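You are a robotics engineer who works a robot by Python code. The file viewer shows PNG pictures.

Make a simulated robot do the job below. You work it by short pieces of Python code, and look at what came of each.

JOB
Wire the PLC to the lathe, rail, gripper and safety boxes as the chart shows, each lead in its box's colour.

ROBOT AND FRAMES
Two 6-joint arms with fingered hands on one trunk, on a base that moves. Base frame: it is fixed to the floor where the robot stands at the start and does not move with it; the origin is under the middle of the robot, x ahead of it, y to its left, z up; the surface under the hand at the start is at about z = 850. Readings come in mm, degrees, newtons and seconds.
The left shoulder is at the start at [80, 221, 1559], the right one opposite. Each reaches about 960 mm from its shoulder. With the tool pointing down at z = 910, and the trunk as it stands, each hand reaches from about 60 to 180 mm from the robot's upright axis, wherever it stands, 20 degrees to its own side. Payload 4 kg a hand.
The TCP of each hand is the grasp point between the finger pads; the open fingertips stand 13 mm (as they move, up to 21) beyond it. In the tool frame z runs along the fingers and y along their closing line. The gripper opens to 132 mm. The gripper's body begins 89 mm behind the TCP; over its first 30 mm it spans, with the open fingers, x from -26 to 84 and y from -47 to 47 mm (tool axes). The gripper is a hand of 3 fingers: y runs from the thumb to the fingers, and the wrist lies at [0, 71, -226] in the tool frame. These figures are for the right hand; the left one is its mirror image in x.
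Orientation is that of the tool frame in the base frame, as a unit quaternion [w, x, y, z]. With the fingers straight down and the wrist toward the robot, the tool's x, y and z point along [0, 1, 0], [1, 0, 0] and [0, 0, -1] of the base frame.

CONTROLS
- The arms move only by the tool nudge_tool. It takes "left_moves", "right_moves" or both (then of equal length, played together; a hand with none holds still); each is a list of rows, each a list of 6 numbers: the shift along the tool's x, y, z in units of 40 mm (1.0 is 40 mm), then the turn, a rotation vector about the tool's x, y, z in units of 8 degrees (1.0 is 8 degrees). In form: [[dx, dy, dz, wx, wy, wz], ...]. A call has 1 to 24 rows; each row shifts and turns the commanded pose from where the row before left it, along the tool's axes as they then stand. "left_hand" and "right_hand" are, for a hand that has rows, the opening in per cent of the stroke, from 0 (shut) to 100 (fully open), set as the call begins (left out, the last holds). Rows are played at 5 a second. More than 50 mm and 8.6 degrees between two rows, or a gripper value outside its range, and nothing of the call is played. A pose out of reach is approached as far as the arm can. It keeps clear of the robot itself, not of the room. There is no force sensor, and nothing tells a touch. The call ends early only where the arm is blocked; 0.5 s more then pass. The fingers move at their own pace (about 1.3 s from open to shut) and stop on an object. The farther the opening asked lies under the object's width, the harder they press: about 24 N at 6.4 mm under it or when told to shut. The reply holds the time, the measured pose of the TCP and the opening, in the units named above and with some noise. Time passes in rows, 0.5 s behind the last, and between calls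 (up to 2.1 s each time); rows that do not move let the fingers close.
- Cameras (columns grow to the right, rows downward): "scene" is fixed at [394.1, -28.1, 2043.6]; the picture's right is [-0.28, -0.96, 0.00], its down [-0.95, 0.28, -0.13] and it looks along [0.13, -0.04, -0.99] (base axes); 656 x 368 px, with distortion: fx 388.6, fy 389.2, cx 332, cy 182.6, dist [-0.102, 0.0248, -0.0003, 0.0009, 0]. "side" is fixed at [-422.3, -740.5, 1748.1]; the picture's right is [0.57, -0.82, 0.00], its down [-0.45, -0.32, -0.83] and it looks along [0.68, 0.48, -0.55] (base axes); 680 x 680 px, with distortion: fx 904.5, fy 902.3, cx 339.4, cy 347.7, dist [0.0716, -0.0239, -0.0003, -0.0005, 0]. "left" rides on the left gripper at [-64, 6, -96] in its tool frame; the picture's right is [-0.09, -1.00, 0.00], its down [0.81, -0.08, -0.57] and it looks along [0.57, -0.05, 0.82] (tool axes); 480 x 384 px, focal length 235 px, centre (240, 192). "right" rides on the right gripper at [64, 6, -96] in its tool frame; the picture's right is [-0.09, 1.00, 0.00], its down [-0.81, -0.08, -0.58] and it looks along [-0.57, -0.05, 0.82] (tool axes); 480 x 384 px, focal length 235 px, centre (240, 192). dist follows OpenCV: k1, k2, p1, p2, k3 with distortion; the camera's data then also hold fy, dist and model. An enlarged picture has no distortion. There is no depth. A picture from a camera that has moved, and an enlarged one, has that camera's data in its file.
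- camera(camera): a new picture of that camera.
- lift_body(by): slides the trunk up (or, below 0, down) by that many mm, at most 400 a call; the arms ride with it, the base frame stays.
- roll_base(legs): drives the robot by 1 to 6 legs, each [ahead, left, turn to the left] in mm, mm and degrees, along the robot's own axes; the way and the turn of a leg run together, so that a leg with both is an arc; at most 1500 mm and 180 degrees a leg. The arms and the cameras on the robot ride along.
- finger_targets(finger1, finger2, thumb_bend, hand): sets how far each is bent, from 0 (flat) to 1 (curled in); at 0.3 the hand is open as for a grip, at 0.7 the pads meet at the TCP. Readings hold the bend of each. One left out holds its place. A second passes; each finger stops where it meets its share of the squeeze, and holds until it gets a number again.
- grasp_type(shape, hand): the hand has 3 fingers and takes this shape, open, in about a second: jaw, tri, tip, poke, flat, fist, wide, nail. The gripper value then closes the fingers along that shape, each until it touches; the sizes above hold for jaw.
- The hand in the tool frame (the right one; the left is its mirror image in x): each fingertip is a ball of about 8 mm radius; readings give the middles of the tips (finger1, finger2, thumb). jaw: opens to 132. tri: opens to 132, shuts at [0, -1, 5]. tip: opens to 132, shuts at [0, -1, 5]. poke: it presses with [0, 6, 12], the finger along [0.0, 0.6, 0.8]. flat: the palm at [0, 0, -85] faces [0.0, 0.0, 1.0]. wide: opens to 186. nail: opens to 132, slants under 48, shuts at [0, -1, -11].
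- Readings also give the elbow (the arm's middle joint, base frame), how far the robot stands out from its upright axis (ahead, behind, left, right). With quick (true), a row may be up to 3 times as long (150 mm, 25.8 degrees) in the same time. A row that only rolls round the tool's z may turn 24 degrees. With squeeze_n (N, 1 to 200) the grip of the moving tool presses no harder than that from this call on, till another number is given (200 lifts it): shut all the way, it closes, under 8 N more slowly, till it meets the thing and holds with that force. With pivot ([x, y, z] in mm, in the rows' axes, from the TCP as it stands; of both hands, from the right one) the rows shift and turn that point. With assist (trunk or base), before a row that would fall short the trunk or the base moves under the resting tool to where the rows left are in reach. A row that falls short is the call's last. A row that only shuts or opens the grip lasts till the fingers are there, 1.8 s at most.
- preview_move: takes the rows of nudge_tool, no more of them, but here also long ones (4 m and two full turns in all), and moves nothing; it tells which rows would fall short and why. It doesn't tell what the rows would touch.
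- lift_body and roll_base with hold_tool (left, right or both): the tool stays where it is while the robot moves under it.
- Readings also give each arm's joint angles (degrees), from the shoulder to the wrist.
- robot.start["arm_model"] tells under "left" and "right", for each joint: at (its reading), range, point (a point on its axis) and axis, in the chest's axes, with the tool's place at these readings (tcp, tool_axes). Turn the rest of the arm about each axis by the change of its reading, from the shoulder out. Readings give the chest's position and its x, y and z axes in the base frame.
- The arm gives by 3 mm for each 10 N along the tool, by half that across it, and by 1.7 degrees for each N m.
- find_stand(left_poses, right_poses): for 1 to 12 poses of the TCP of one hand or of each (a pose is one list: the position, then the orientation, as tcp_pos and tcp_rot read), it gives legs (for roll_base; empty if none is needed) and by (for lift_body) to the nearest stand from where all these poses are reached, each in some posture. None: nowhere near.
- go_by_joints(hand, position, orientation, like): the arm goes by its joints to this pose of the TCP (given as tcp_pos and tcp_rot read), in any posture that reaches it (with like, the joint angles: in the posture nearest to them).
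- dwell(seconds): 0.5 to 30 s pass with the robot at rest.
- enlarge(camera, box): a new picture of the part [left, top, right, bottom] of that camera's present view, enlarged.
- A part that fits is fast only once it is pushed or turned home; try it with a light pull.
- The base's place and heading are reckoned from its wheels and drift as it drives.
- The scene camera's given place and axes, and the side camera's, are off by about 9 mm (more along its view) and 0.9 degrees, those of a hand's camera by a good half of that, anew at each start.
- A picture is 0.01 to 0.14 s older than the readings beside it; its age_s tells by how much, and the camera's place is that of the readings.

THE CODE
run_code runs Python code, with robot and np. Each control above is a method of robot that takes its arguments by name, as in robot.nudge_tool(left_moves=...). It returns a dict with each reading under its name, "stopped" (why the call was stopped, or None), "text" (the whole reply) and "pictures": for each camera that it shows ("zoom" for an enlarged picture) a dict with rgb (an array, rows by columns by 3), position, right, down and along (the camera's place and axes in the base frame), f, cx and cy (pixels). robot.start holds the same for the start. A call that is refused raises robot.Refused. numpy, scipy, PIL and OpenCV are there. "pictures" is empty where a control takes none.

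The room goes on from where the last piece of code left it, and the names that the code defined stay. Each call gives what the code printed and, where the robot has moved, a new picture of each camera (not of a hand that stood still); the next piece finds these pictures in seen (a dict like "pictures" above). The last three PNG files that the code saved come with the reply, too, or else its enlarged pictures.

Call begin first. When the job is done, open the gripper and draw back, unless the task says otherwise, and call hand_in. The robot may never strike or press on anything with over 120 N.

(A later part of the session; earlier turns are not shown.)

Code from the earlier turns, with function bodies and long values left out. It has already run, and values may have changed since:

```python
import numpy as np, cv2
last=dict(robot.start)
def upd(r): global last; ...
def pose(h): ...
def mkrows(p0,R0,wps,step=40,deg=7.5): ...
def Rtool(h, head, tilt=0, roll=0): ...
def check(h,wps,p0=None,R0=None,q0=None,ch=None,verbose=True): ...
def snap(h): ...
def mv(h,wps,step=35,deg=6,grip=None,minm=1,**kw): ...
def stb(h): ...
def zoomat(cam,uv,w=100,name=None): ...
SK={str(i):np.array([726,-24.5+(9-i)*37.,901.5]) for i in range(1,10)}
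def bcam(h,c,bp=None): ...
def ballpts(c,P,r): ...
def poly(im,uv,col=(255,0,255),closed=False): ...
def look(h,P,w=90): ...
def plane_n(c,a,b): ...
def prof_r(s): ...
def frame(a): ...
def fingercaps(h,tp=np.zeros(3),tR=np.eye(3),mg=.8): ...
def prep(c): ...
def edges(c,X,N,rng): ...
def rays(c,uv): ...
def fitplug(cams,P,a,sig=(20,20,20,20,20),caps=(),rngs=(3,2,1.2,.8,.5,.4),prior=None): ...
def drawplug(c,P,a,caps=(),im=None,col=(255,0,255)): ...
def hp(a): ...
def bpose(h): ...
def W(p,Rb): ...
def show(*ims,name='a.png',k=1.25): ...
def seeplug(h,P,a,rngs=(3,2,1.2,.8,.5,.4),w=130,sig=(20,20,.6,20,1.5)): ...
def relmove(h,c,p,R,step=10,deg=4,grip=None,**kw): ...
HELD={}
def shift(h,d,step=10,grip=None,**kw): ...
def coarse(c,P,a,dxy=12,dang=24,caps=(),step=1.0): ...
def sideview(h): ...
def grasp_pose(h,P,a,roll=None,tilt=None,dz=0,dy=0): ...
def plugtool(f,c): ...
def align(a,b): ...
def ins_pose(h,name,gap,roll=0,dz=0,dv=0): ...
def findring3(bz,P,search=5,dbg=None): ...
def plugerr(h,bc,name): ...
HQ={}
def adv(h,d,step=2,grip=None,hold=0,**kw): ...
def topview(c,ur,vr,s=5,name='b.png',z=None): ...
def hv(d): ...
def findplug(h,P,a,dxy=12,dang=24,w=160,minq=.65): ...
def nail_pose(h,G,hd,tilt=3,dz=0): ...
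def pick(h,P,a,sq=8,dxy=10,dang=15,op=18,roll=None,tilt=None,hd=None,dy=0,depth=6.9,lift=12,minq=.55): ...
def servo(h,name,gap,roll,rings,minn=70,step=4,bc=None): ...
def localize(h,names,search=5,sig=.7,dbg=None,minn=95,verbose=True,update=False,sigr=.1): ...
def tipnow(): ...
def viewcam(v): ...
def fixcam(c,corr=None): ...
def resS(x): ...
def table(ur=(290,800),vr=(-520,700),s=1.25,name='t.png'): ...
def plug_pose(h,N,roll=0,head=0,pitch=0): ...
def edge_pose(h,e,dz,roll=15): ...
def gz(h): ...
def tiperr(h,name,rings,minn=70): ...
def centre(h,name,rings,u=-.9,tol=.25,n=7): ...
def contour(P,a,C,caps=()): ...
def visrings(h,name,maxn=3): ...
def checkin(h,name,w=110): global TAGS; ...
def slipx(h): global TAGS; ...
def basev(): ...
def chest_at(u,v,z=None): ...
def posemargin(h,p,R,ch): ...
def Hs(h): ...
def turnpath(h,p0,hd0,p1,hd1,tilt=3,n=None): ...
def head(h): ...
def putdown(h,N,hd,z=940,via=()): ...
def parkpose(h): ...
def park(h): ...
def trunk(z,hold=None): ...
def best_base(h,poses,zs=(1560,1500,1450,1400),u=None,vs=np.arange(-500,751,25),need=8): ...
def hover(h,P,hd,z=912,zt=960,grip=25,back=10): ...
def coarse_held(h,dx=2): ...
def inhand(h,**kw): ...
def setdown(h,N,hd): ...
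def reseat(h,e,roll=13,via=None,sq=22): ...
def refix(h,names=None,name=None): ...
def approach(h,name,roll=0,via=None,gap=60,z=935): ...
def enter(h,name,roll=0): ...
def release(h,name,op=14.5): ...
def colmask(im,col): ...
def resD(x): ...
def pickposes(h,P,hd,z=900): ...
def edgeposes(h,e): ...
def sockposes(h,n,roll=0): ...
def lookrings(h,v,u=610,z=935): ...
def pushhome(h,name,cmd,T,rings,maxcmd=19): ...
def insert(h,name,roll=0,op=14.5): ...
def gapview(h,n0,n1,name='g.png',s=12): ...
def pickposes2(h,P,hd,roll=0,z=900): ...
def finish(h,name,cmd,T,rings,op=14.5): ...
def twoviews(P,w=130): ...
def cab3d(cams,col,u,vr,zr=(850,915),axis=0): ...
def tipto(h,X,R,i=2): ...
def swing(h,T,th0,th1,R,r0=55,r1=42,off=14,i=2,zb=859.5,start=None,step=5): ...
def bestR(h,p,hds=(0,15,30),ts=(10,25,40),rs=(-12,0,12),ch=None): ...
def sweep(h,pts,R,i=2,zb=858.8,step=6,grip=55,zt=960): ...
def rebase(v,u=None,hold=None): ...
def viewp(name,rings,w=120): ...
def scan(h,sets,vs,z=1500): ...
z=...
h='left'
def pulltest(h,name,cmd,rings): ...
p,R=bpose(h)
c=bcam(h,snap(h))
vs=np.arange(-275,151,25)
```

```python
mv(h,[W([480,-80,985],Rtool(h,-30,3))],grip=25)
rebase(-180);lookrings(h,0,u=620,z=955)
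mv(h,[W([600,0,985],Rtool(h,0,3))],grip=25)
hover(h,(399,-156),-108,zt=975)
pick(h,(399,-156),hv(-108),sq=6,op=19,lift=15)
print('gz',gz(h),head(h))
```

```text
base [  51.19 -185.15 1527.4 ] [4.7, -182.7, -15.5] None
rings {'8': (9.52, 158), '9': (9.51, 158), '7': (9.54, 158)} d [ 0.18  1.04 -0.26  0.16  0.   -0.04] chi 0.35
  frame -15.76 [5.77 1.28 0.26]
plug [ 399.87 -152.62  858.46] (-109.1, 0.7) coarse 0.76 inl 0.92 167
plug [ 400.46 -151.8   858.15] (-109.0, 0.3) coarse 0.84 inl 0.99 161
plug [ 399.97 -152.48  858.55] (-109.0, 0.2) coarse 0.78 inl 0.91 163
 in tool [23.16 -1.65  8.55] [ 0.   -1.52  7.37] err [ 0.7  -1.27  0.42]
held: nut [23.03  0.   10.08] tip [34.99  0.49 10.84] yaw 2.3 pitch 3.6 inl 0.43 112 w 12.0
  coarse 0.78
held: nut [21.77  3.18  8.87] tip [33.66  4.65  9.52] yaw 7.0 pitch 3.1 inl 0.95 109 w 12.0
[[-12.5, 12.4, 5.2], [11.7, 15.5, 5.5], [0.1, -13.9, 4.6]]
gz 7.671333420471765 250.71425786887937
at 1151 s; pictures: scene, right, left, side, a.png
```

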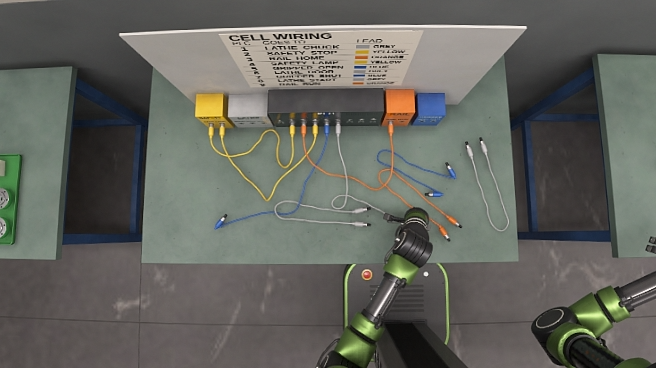

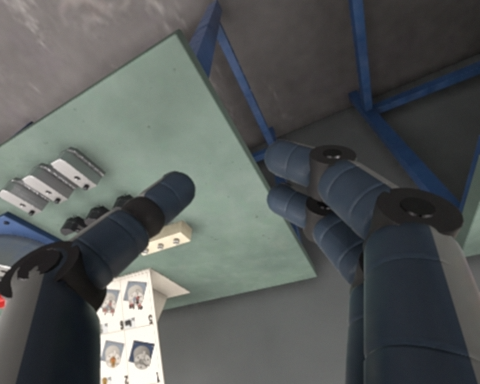

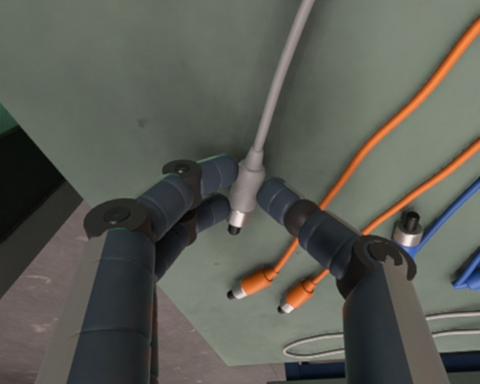

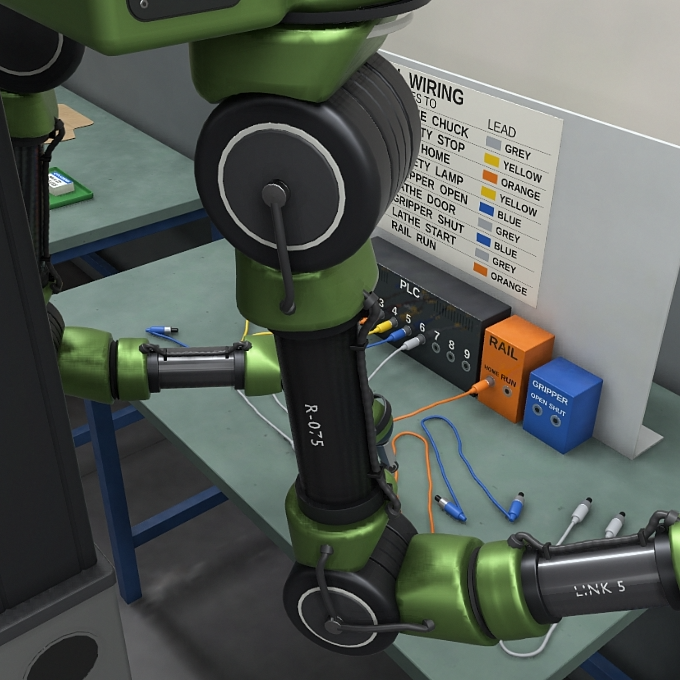

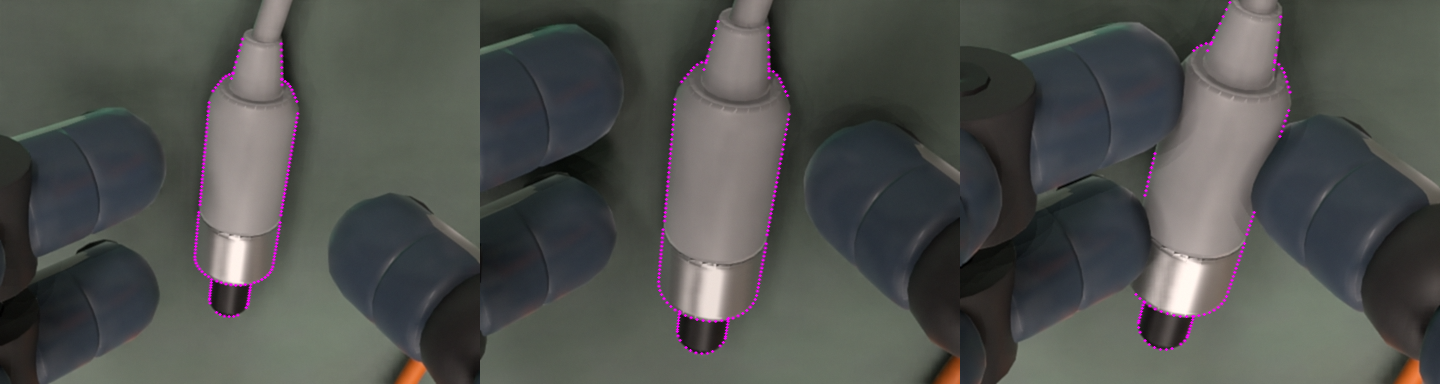

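```python
def head(h):
    p,R=bpose(h);n=R[:,0]*Hs(h);d=np.degrees(np.arctan2(n[1],n[0]));c=40*Hs(h);return (d-c+180)%360-180+c
setdown(h,(405,-150),-104)
pick(h,(405,-150),hv(-104),sq=6,op=19,lift=10,depth=6.2,dxy=14,dang=20)
print('gz',gz(h),head(h))
```

```text
plug [ 402.58 -146.28  857.45] (-123.2, 0.1) coarse 0.83 inl 0.99 169
plug [ 402.54 -146.7   858.2 ] (-123.1, -0.1) coarse 0.84 inl 0.98 165
plug [ 401.19 -146.08  858.04] (-123.2, -0.0) coarse 0.84 inl 0.97 167
plug [ 402.21 -146.44  858.35] (-123.2, 0.1) coarse 0.87 inl 0.98 167
plug [ 401.93 -146.66  858.29] (-123.2, 0.0) coarse 0.85 inl 0.99 169
Traceback (most recent call last):
  File "code157", line 4, in <module>
    pick(h,(405,-150),hv(-104),sq=6,op=19,lift=10,depth=6.2,dxy=14,dang=20)
    ~~~~^^^^^^^^^^^^^^^^^^^^^^^^^^^^^^^^^^^^^^^^^^^^^^^^^^^^^^^^^^^^^^^^^^^
  File "code44", line 12, in pick
    else: show(im);raise Exception('plug keeps moving')
                   ^^^^^^^^^^^^^^^^^^^^^^^^^^^^^^^^^^^^
Exception: plug keeps moving
at 1162 s; pictures: scene, left, side, a.png
```

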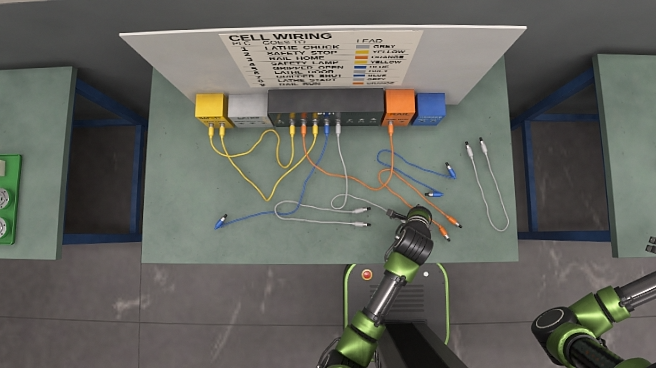

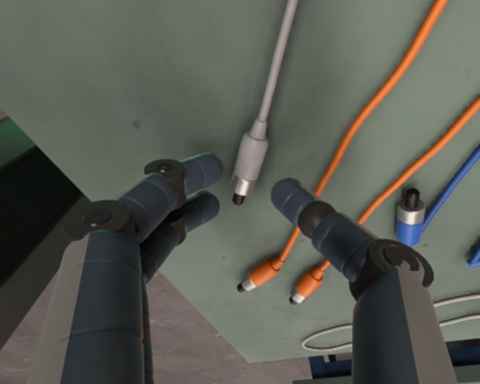

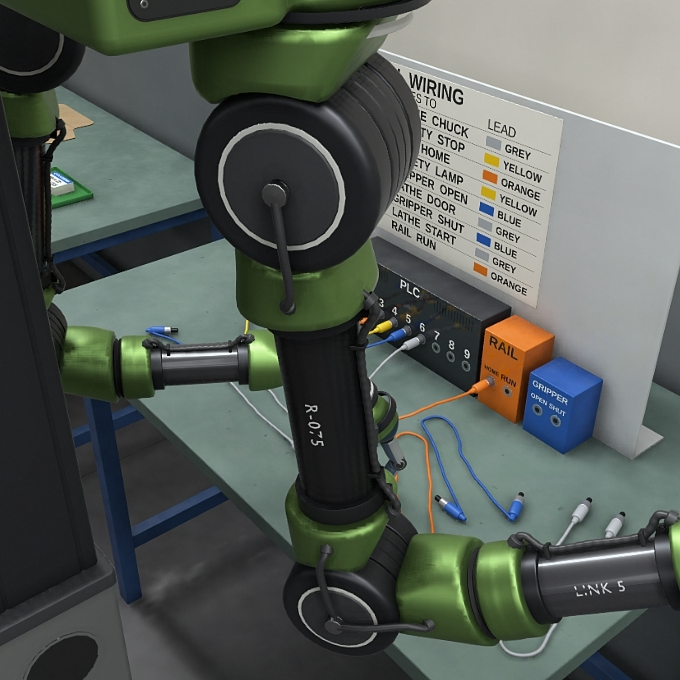

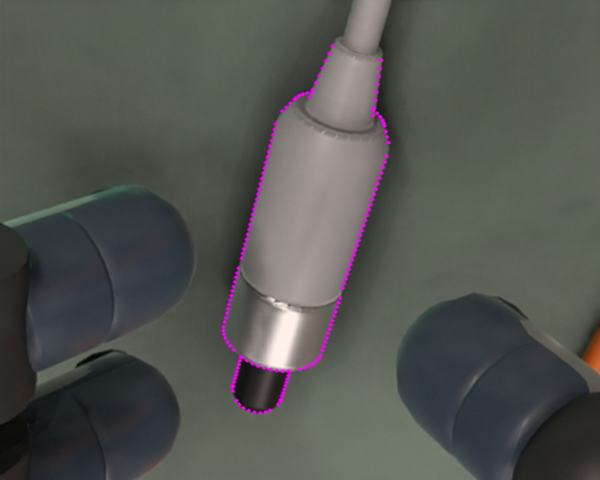

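```python
stb(h);print(head(h));print({k:v for k,v in last.items() if 'left' in k and ('allow' in k or 'reach' in k or 'elbow' in k)})
scan('left',{'pick':pickposes('left',(402,-146),-123)},np.arange(-275,151,25),1530)
r=robot.preview_move(left_moves=mkrows(*pose(h),[W([414,-127,886],Rtool(h,-123,3))],15,4));print(r['text'][:900])
```

```text
left bench [ 409.61 -132.53  887.1 ] x [-0.42 -0.9   0.04] z [-0.04 -0.03 -1.  ] q [-31.1, -17.6, 0.0, 106.4, -2.3, -49.8, -172.4] w 25.1
-115.14081670214375
{'left_elbow': [87.5, 62.5, 1159.2], "left joints allow a turn about the tool's z of": [0.0, -110.0], 'left hand out of reach, approached as far as the arm can': 'row 1 (row 1: joint 6 at its end (1 is at the shoulder); short by 3.0 mm and 4.0 degrees)'}
pick [(-275, 25), (-250, 18), (-225, 11), (-200, 5), (-175, -1), (-150, -7), (-125, -3), (-100, 1), (-75, 5), (-50, 9), (-25, 12), (0, 15), (25, 18), (50, 21), (75, 23), (100, 26), (125, 28), (150, 27)]
left hand would fall short: row 1, 2 (row 1: joint 6 at its end (1 is at the shoulder); short by 4.0 mm and 4.0 degrees; another posture of the arm reaches the last pose; with assist the robot looks for a place from which the rows are in reach)
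left fingertips at the last pose, as now bent (base frame): [[367.0, -211.0, 880.0], [348.0, -226.0, 881.0], [385.0, -250.0, 881.0]]
at 1162 s; pictures: scene, side
```

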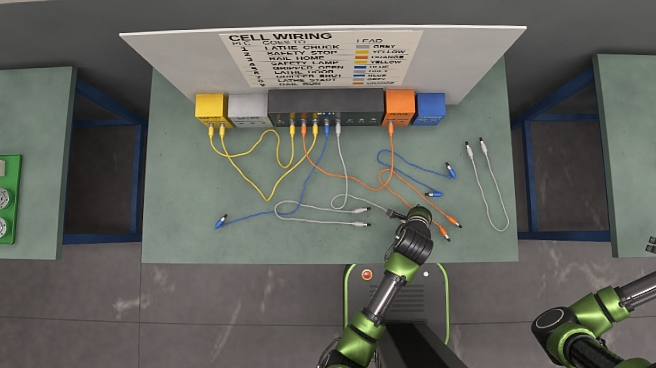

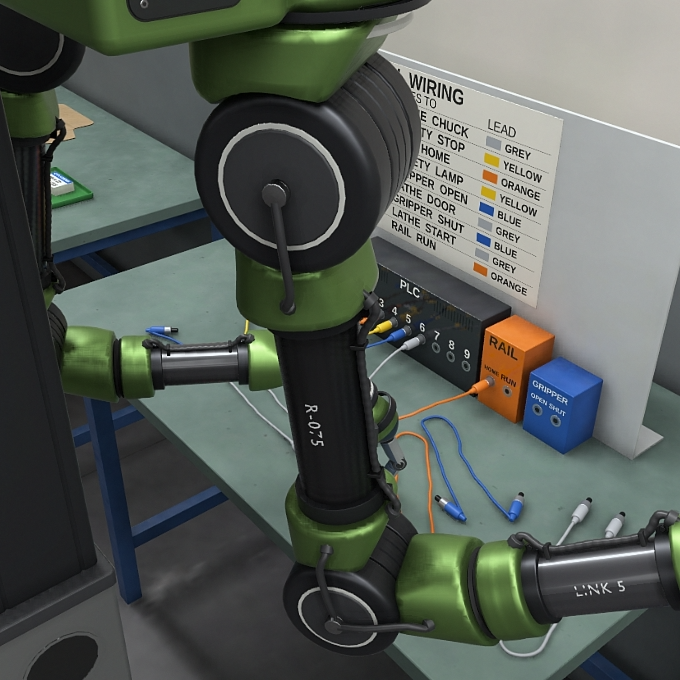

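```python
mv(h,[W([415,-125,930],Rtool(h,-105,3)),W([470,-90,990],Rtool(h,-50,3))],grip=25,minm=-5)
rebase(25);lookrings(h,290,u=615,z=955)
mv(h,[W([590,280,990],Rtool(h,0,3))],grip=25)
hover(h,(402,-146),-123,zt=975)
pick(h,(402,-146),hv(-123),sq=6,op=19,lift=12,depth=6.3)
print('gz',gz(h),head(h))
```

```text
base [  49.38   21.75 1528.7 ] [56.7, 11.9, -15.7] None
rings {'START': (9.54, 158), '1': (9.66, 158), 'CHUCK': (9.57, 158)} d [ 2.95  2.81 -0.42  0.31 -0.01 -0.03] chi 1.24
  frame -15.73 [ 2.22 -0.92  0.42]
plug [ 403.18 -146.87  857.55] (-123.1, 0.1) coarse 0.79 inl 0.87 167
plug [ 404.02 -146.81  857.79] (-123.2, -0.3) coarse 0.83 inl 0.97 161
plug [ 403.77 -146.77  857.62] (-123.1, -0.1) coarse 0.79 inl 0.94 163
 in tool [22.36 -0.11  8.36] [0.   0.01 7.19] err [-0.15  0.3   0.91]
plug [ 403.84 -146.37  857.91] (-123.1, -0.1) coarse 0.82 inl 0.98 163
 in tool [22.21  0.29  8.34] [0.   0.21 7.09] err [-0.28  0.43  0.81]
held: nut [21.87 -0.01  8.82] tip [33.86  0.01  9.39] yaw 0.1 pitch 2.8 inl 0.9 111 w 13.1
[[-12.0, 14.4, 5.0], [11.6, 13.6, 5.1], [0.1, -14.1, 3.5]]
gz 7.764453133651794 -122.86259660522478
at 1184 s; pictures: scene, right, left, side, a.png
```

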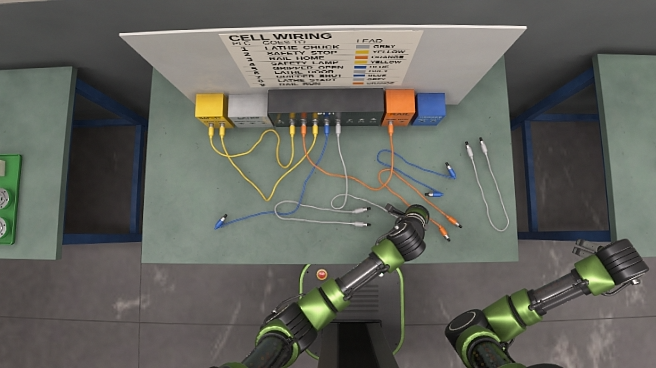

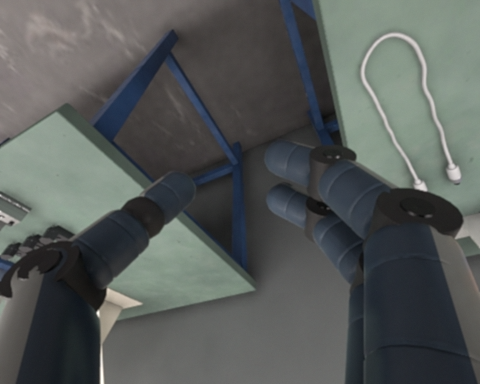

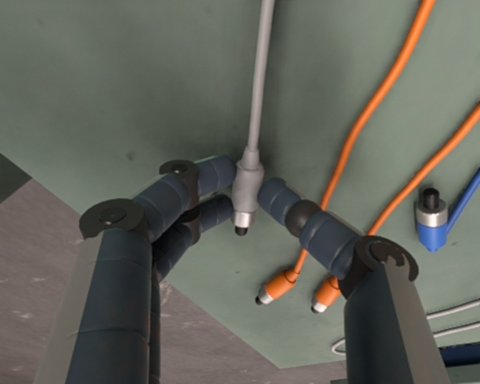

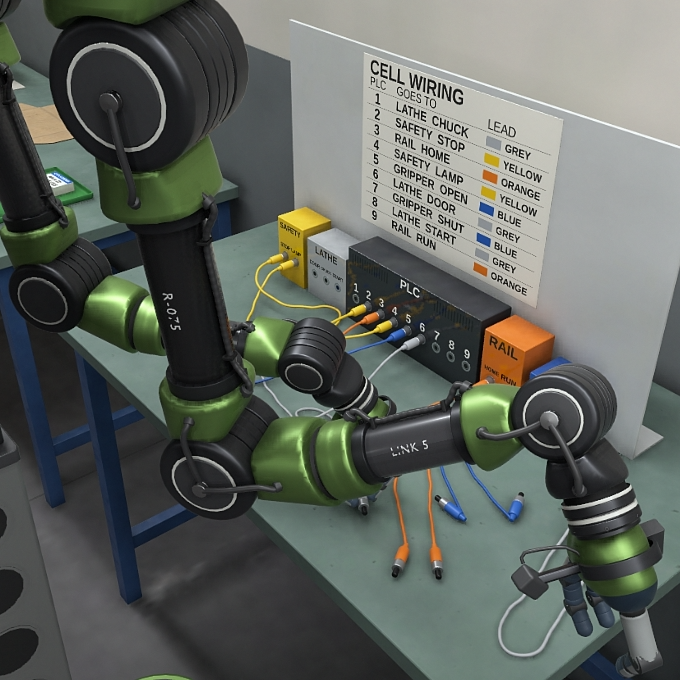

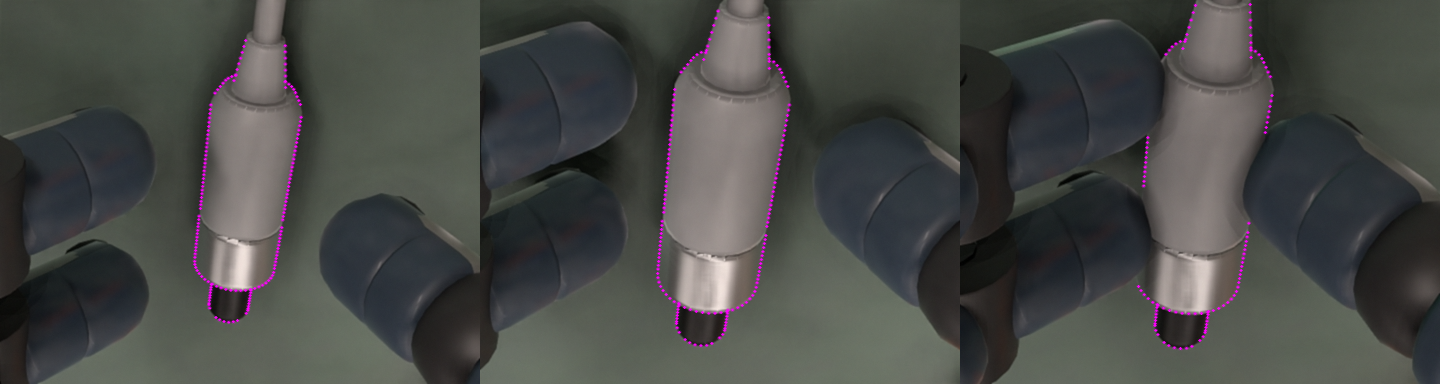

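```python
def carry(h,pts,step=16,deg=5):
    for q,hd in pts:
        p,R=bpose(h);mv(h,turnpath(h,p,head(h),q,hd),step=step,deg=deg)
        im=inhand(h,sx=.2,dwell=False,verbose=False,first=True);print('  at',q,'gz',round(gz(h),2),'q',round(HQ[h],2),'w',last[h+'_grip_width'],'pitch',round(np.degrees(np.arcsin(HELD[h][1][2])),1))
        if last[h+'_grip_width']<5: raise Exception('lost the plug')
carry(h,[([425,-125,940],-105),([455,-70,1020],-60),([480,60,1090],-20)])
z=zoomat('side',(330,380),300);show(z['rgb'],k=1)
```

```text
at [425, -125, 940] gz 7.63 q 0.87 w 13.1 pitch 2.8
  at [455, -70, 1020] gz 7.66 q 0.93 w 13.1 pitch 2.4
left worst margin (-7.9, 5, array([ 480.51,  -73.31, 1090.  ])) jump 3.2 end q [ -37.64    8.34    0.    114.16  -48.11 -122.92  -98.45]
Traceback (most recent call last):
  File "code160", line 6, in <module>
    carry(h,[([425,-125,940],-105),([455,-70,1020],-60),([480,60,1090],-20)])
    ~~~~~^^^^^^^^^^^^^^^^^^^^^^^^^^^^^^^^^^^^^^^^^^^^^^^^^^^^^^^^^^^^^^^^^^^^
  File "code160", line 3, in carry
    p,R=bpose(h);mv(h,turnpath(h,p,head(h),q,hd),step=step,deg=deg)
                 ~~^^^^^^^^^^^^^^^^^^^^^^^^^^^^^^^^^^^^^^^^^^^^^^^^
  File "code11", line 8, in mv
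    if m<minm: check(h,wps);raise Exception('margin')
                            ^^^^^^^^^^^^^^^^^^^^^^^^^
Exception: margin
at 1188 s; pictures: scene, left, side, 2419_zoom.png, 2421_zoom.png
```

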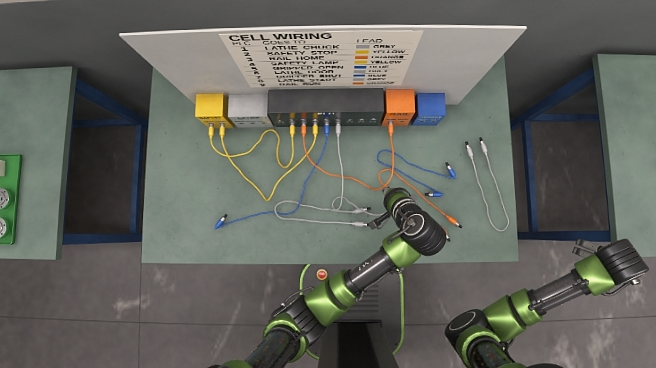

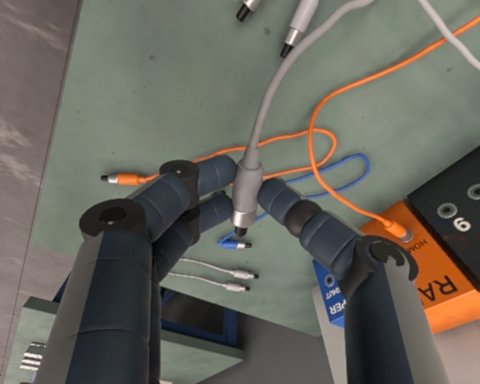

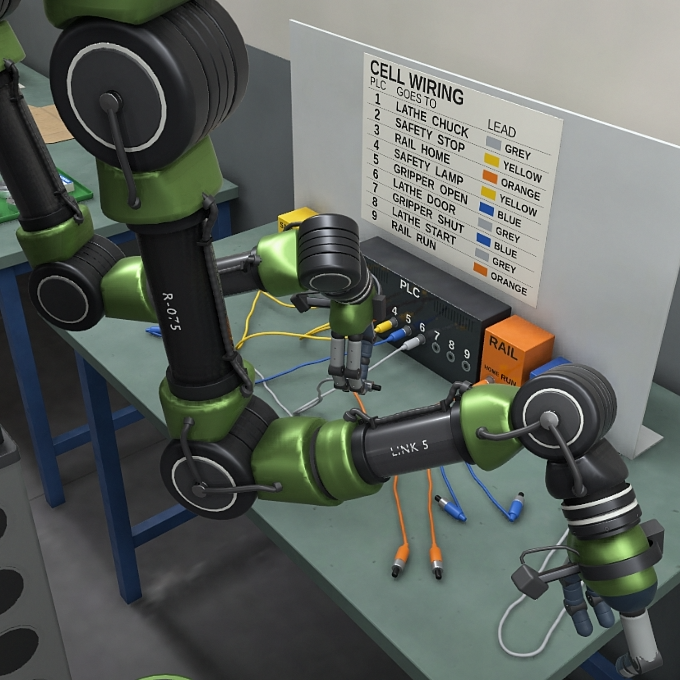

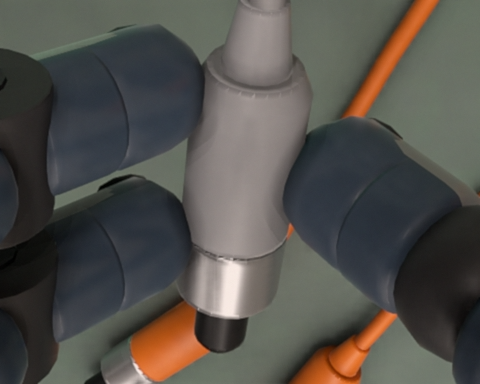

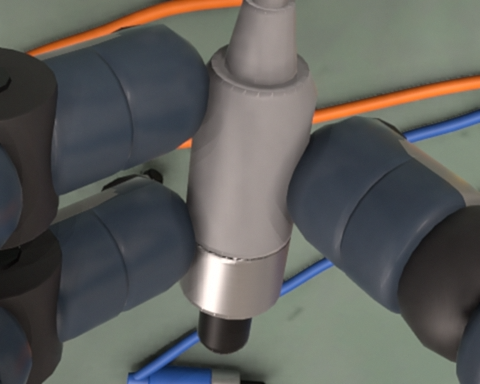

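```python
carry(h,[([530,50,1090],-48),([590,220,1085],-25)])
reseat(h,'PLCL')
table((330,760),(-120,520),2,'b.png')
```

```text
at [530, 50, 1090] gz 7.99 q 0.84 w 11.0 pitch 2.1
  at [590, 220, 1085] gz 8.19 q 0.9 w 12.1 pitch 0.3
held: nut [21.65 -0.4   8.61] tip [33.64 -0.57  8.72] yaw -0.8 pitch 0.5 inl 0.85 102 w 12.0
  push 5 gz 7.24 q 0.83 w 12.6
  push 6 gz 6.99 q 0.82 w 12.7
  push 7 gz 6.8 q 0.81 w 12.7
  push 8 gz 6.3 q 0.85 w 12.9
  push 9 gz 5.93 q 0.85 w 13.3
  push 10 gz 5.43 q 0.83 w 13.8
  push 11 gz 2.43 q 0.85 w 13.6
held: nut [21.4   0.15  2.73] tip [33.4   0.09  2.8 ] yaw -0.3 pitch 0.3 inl 0.88 112 w 12.5
  gz 2.61 [[-11.9, 12.8, 3.8], [12.6, 12.8, 5.1], [0.4, -13.2, 3.6]]
at 1207 s; pictures: scene, left, side, r.png, b.png
```

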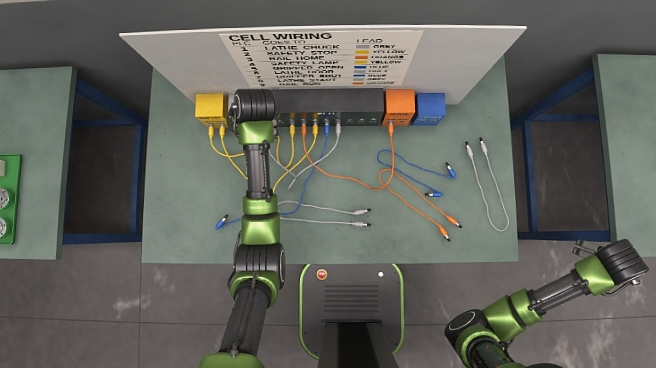

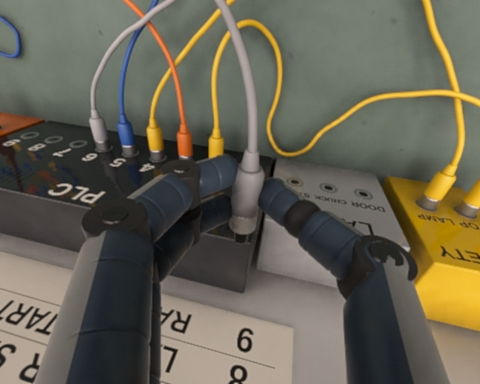

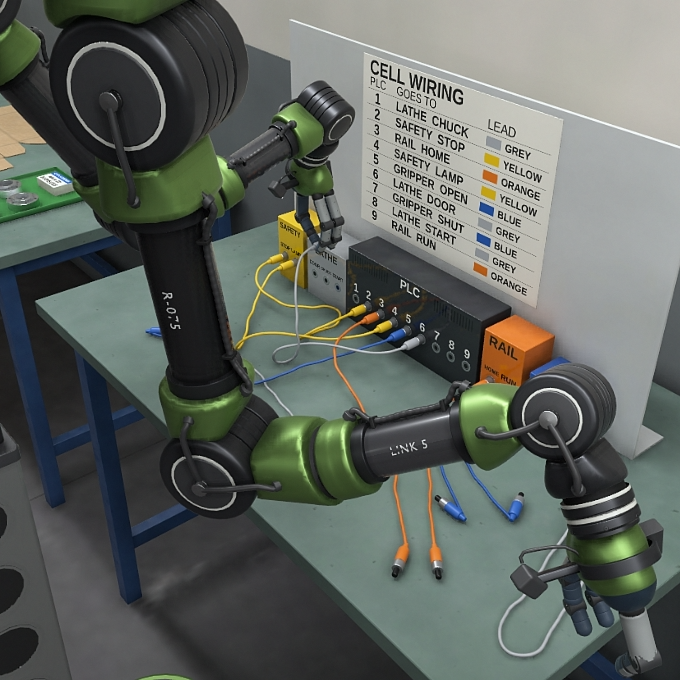

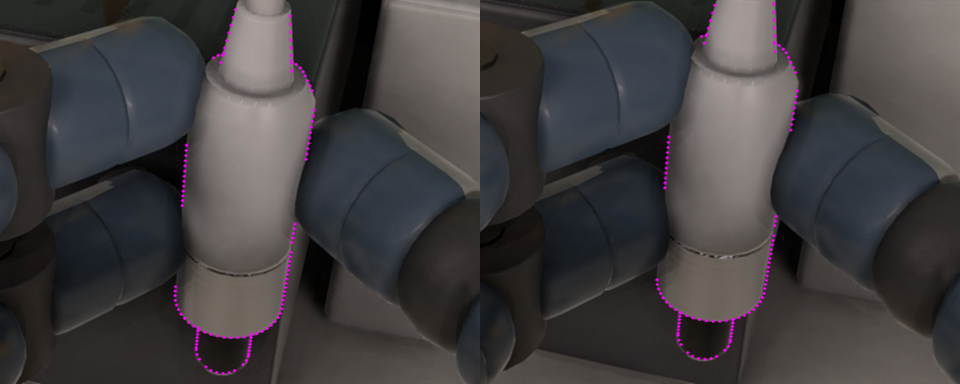

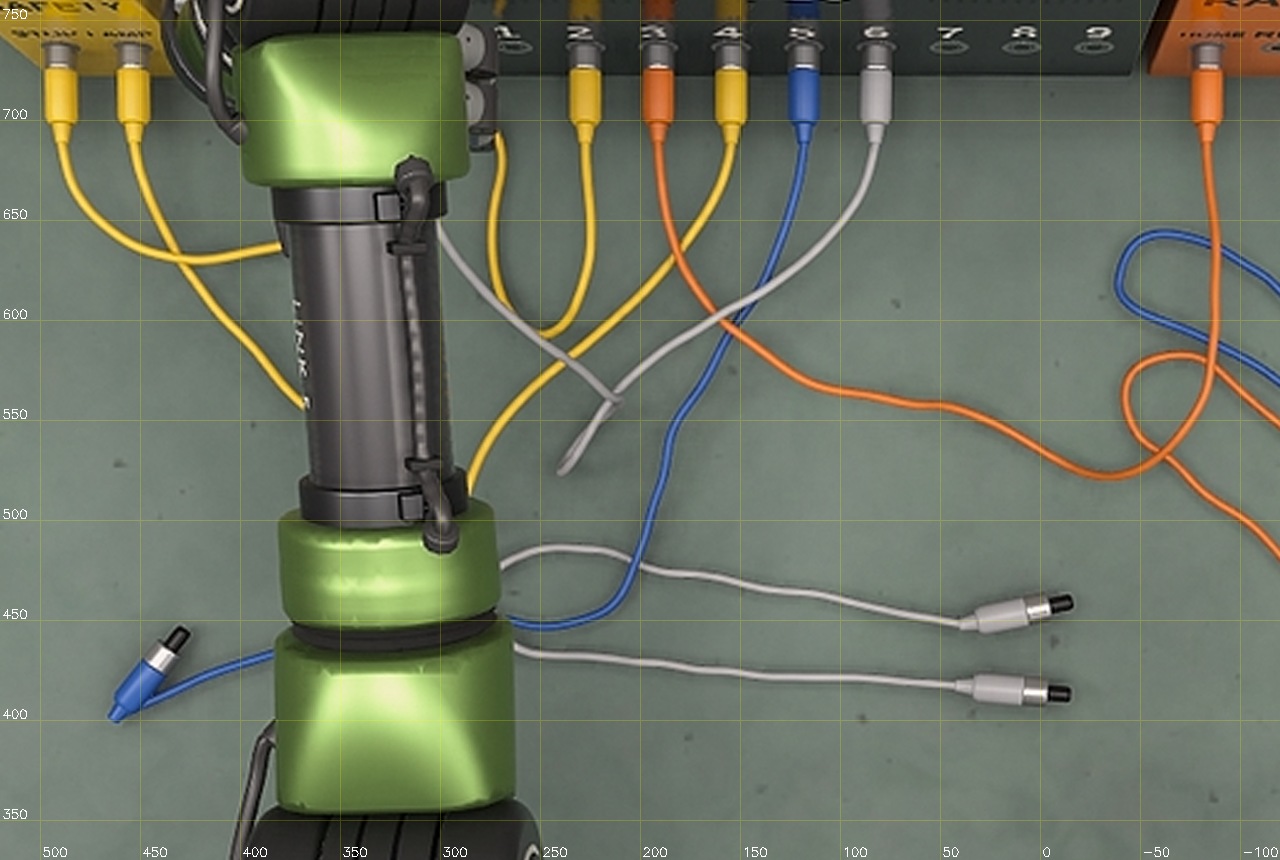

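```python
im=approach(h,'DOOR',roll=3,z=960)
insert(h,'DOOR',roll=3,op=14)
```

```text
held: nut [21.64  0.22  2.92] tip [33.64  0.22  2.89] yaw 0.0 pitch -0.2 inl 0.91 112 w 12.5
  gz 2.98
held: nut [21.67  0.08  2.97] tip [33.67  0.05  2.95] yaw -0.1 pitch -0.1 inl 0.9 105 w 12.5
rings {'DOOR': (9.56, 128)} d [ 0.72 -0.26  0.77 -0.   -0.01 -0.  ] chi 0.52
nut-socket [-27.58  -0.51  -0.68] tip-socket [-15.58  -0.48  -0.65] axis (0.1, 0.2)
  rings ['DOOR']
  centred [-1.18 -0.25  0.14] n 5 rings 1
  cmd 1.6 tip [ 0.81 -0.1   0.52]
  cmd 3.1 tip [ 1.8  -0.24 -0.04]
  cmd 6.1 tip [ 4.52  0.09 -0.42] 1
  cmd 9.1 tip [ 5.1  -0.31 -0.3 ] 1
  cmd 11.1 tip [ 6.53 -0.17 -0.57] 1
  cmd 13.1 tip [ 6.78 -0.36 -0.48] 1
  cmd 15.1 tip [10.13 -0.32 -0.01] 1
no rings
  cmd 17.1 tip [10.78 -0.48 -0.36] 0
no rings
  cmd 19.0 tip [11.01 -0.27 -0.68] 0
  slip -0.82 q 0.83
no rings
  pull: tip [10.91 -0.32  0.36] None
no rings
DOOR CHECK nut-socket [-0.79 -0.55  3.31] axis (-0.7, 9.4) inl 0.81 137 rings None
at 1237 s; pictures: scene, left, side, a.png
```

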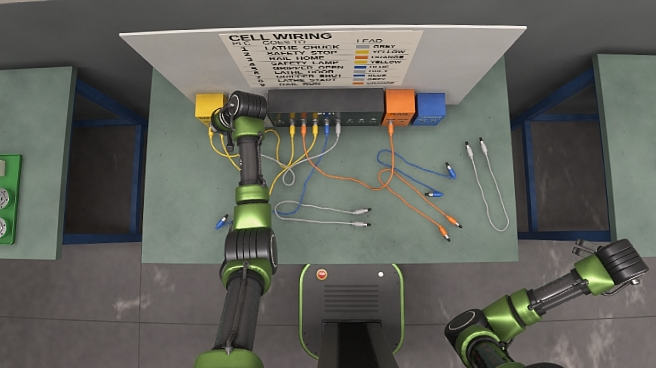

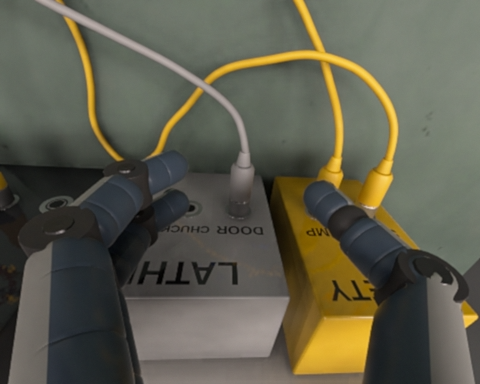

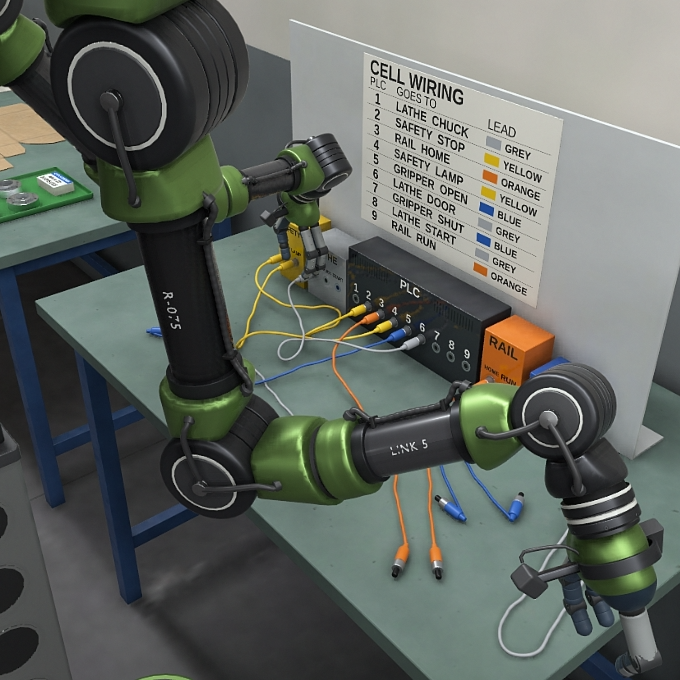

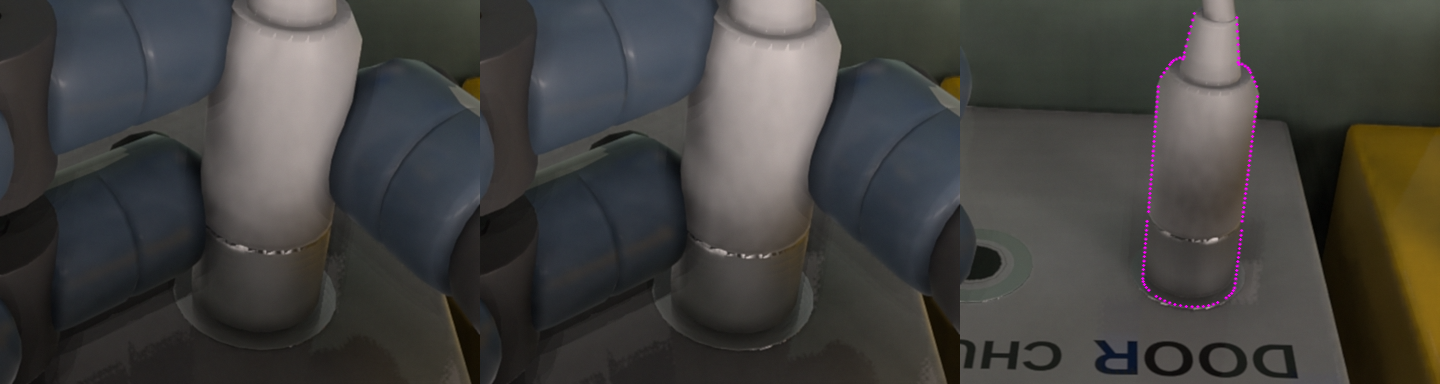

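```python
def gapgo(h,n0,n1,z=1030,dv=35,s=10):
    sg=-Hs(h);vc=(SK[n0][1]+SK[n1][1])/2+sg*dv;p,R=bpose(h);best=(-999,)
    for hd in (60,50,40):
        wp=([W([min(p[0],660),p[1],1010],Rtool(h,head(h),3))] if p[2]<1000 else [])+turnpath(h,[min(p[0],680),p[1],max(p[2],1010)],head(h),[680,vc,z+5],sg*hd*.7)+[W([703,vc,z],Rtool(h,sg*hd,3))]
        m=check(h,wp,verbose=False)[0]
        if m>best[0]: best=(m,wp)
        if m>6: break
    mv(h,best[1],step=30,deg=7,grip=20);upd(robot.dwell(seconds=.5));return gapview(h,n0,n1,s=s)
def gapback(h):
    p,R=bpose(h);mv(h,[W([660,p[1],p[2]+8],Rtool(h,head(h)*.6,3)),W([600,p[1],1020],Rtool(h,-15*Hs(h),3))],step=35,deg=7)
_=gapgo(h,'STOP','DOOR',z=1010)
```

```text
at 1241 s; pictures: scene, left, side, g.png
```

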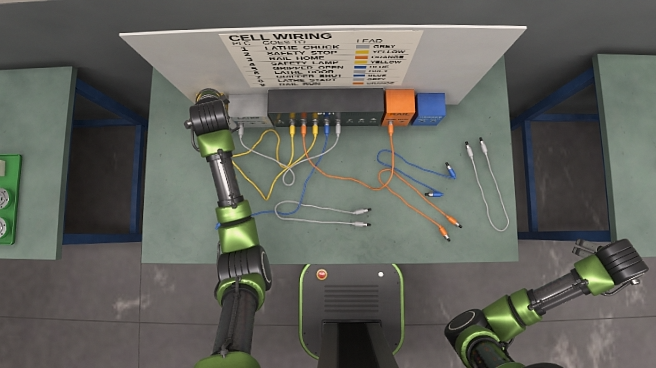

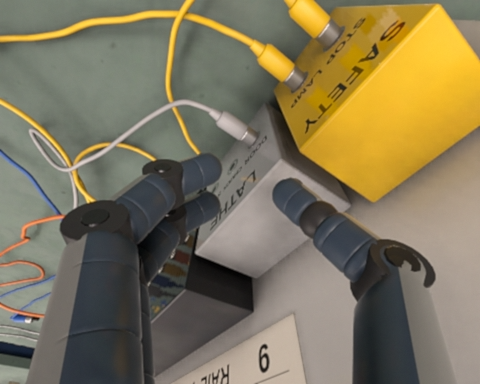

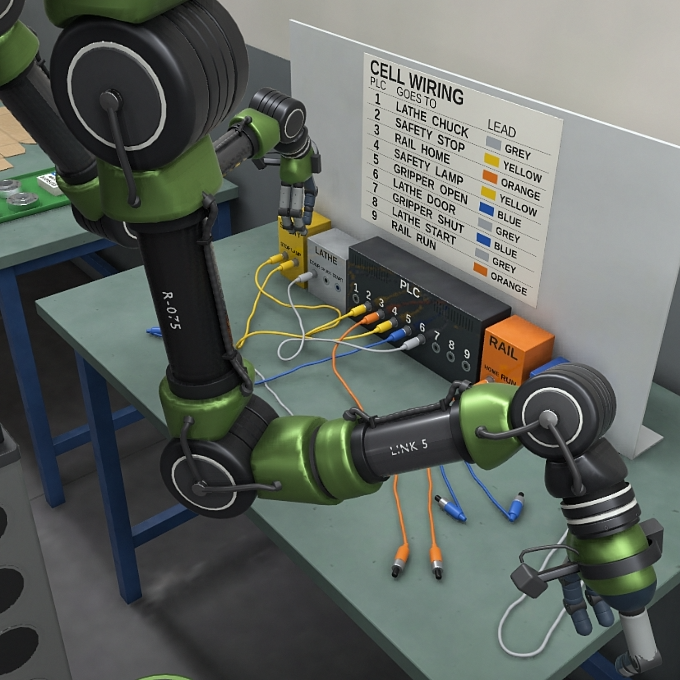

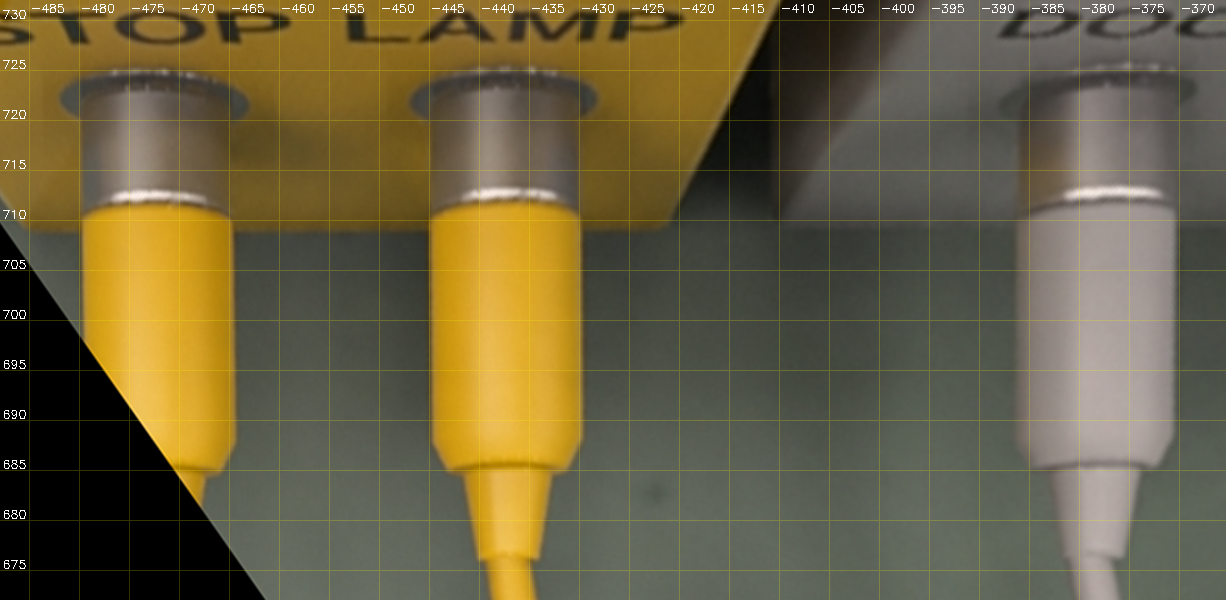

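```python
gapback(h)
scan('left',{'pick':pickposes('left',(413,-3),-92,z=980),'CHUCK':sockposes('left','CHUCK',12),'1':sockposes('left','1',-14)},np.arange(-75,151,25),1530)
hover(h,(413,-3),-92,zt=990)
pick(h,(413,-3),hv(-92),sq=6,op=18,lift=12)
print('gz',gz(h),head(h))
```

```text
pick [(-75, 19), (-50, 24), (-25, 26), (0, 28), (25, 31), (50, 33), (75, 36), (100, 38), (125, 37), (150, 36)]
CHUCK [(-75, 12), (-50, 14), (-25, 15), (0, 15), (25, 15), (50, 15), (75, 13), (100, 11), (125, 7), (150, 2)]
1 [(-75, 22), (-50, 24), (-25, 25), (0, 24), (25, 23), (50, 22), (75, 20), (100, 19), (125, 19), (150, 18)]
plug [414.07  -6.7  857.19] (-94.7, 1.0) coarse 0.73 inl 0.81 167
plug [413.87  -5.62 857.48] (-94.7, -0.0) coarse 0.84 inl 0.98 161
plug [413.95  -5.65 857.58] (-94.6, -0.0) coarse 0.81 inl 0.9 163
 in tool [21.77  0.07  8.32] [ 0.   -0.01  7.15] err [-0.7   0.26  0.23]
held: nut [21.85 -0.57  8.44] tip [33.83 -0.9   9.02] yaw -1.6 pitch 2.8 inl 0.89 109 w 11.5
[[-11.9, 13.8, 5.1], [11.7, 13.4, 5.1], [-0.2, -14.0, 3.5]]
gz 7.3825556511897314 -94.36988917157151
at 1254 s; pictures: scene, left, side, a.png
```

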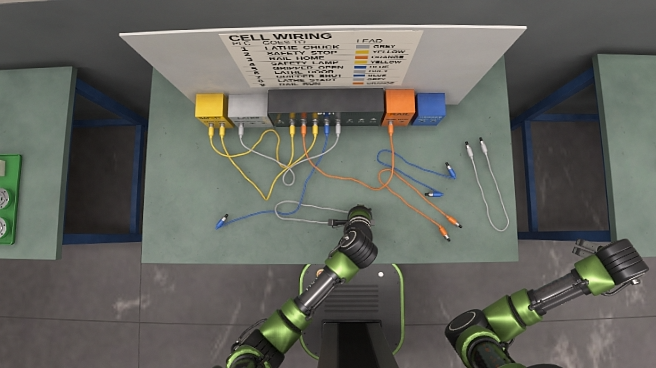

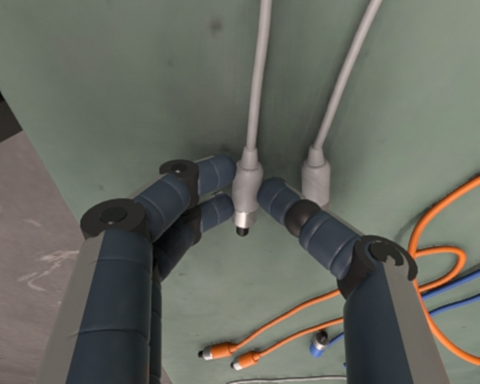

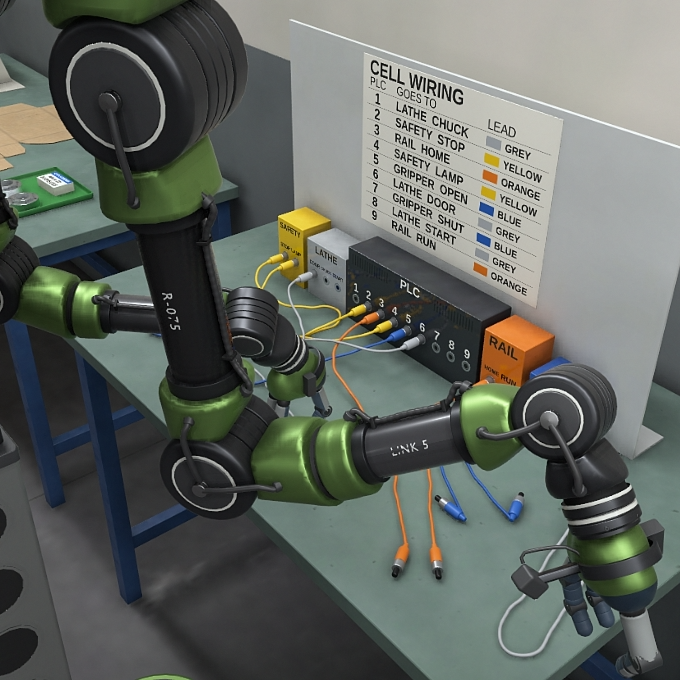

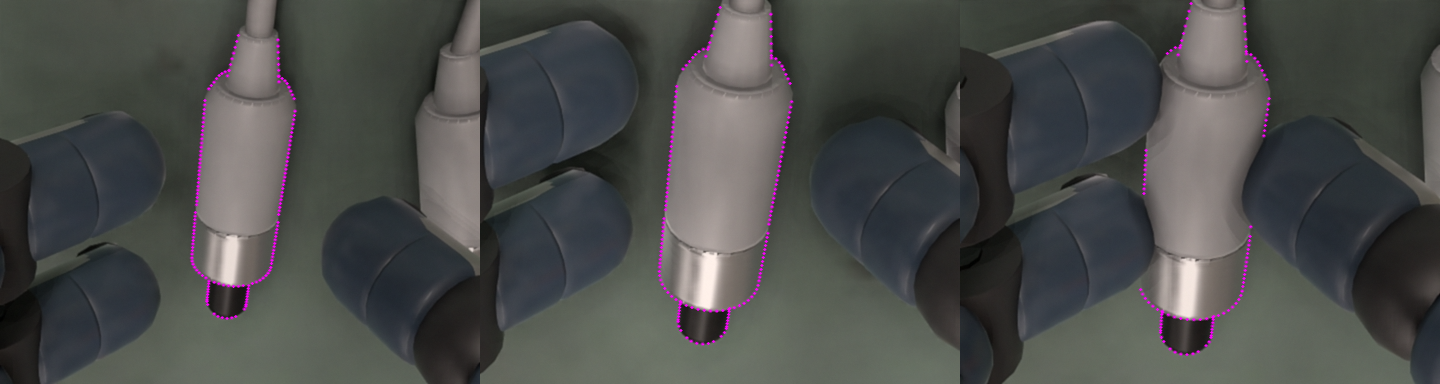

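```python
mv(h,[W([425,50,980],Rtool(h,-82,3)),W([490,190,1070],Rtool(h,-58,3)),W([590,270,1070],Rtool(h,-22,3))],step=22,deg=5)
reseat(h,'PLCL')
table((330,760),(-120,520),2,'b.png')
```

```text
held: nut [21.82 -0.68  8.44] tip [33.8  -0.98  8.97] yaw -1.4 pitch 2.5 inl 0.89 106 w 10.8
  push 5 gz 4.75 q 0.92 w 11.6
  push 6 gz 3.58 q 0.86 w 12.1
held: nut [21.62 -0.32  4.03] tip [33.61 -0.61  4.51] yaw -1.4 pitch 2.3 inl 0.86 109 w 11.3
  gz 3.18 [[-12.2, 13.2, 4.6], [11.7, 11.7, 4.9], [0.7, -13.8, 3.5]]
at 1269 s; pictures: scene, left, side, r.png, b.png
```

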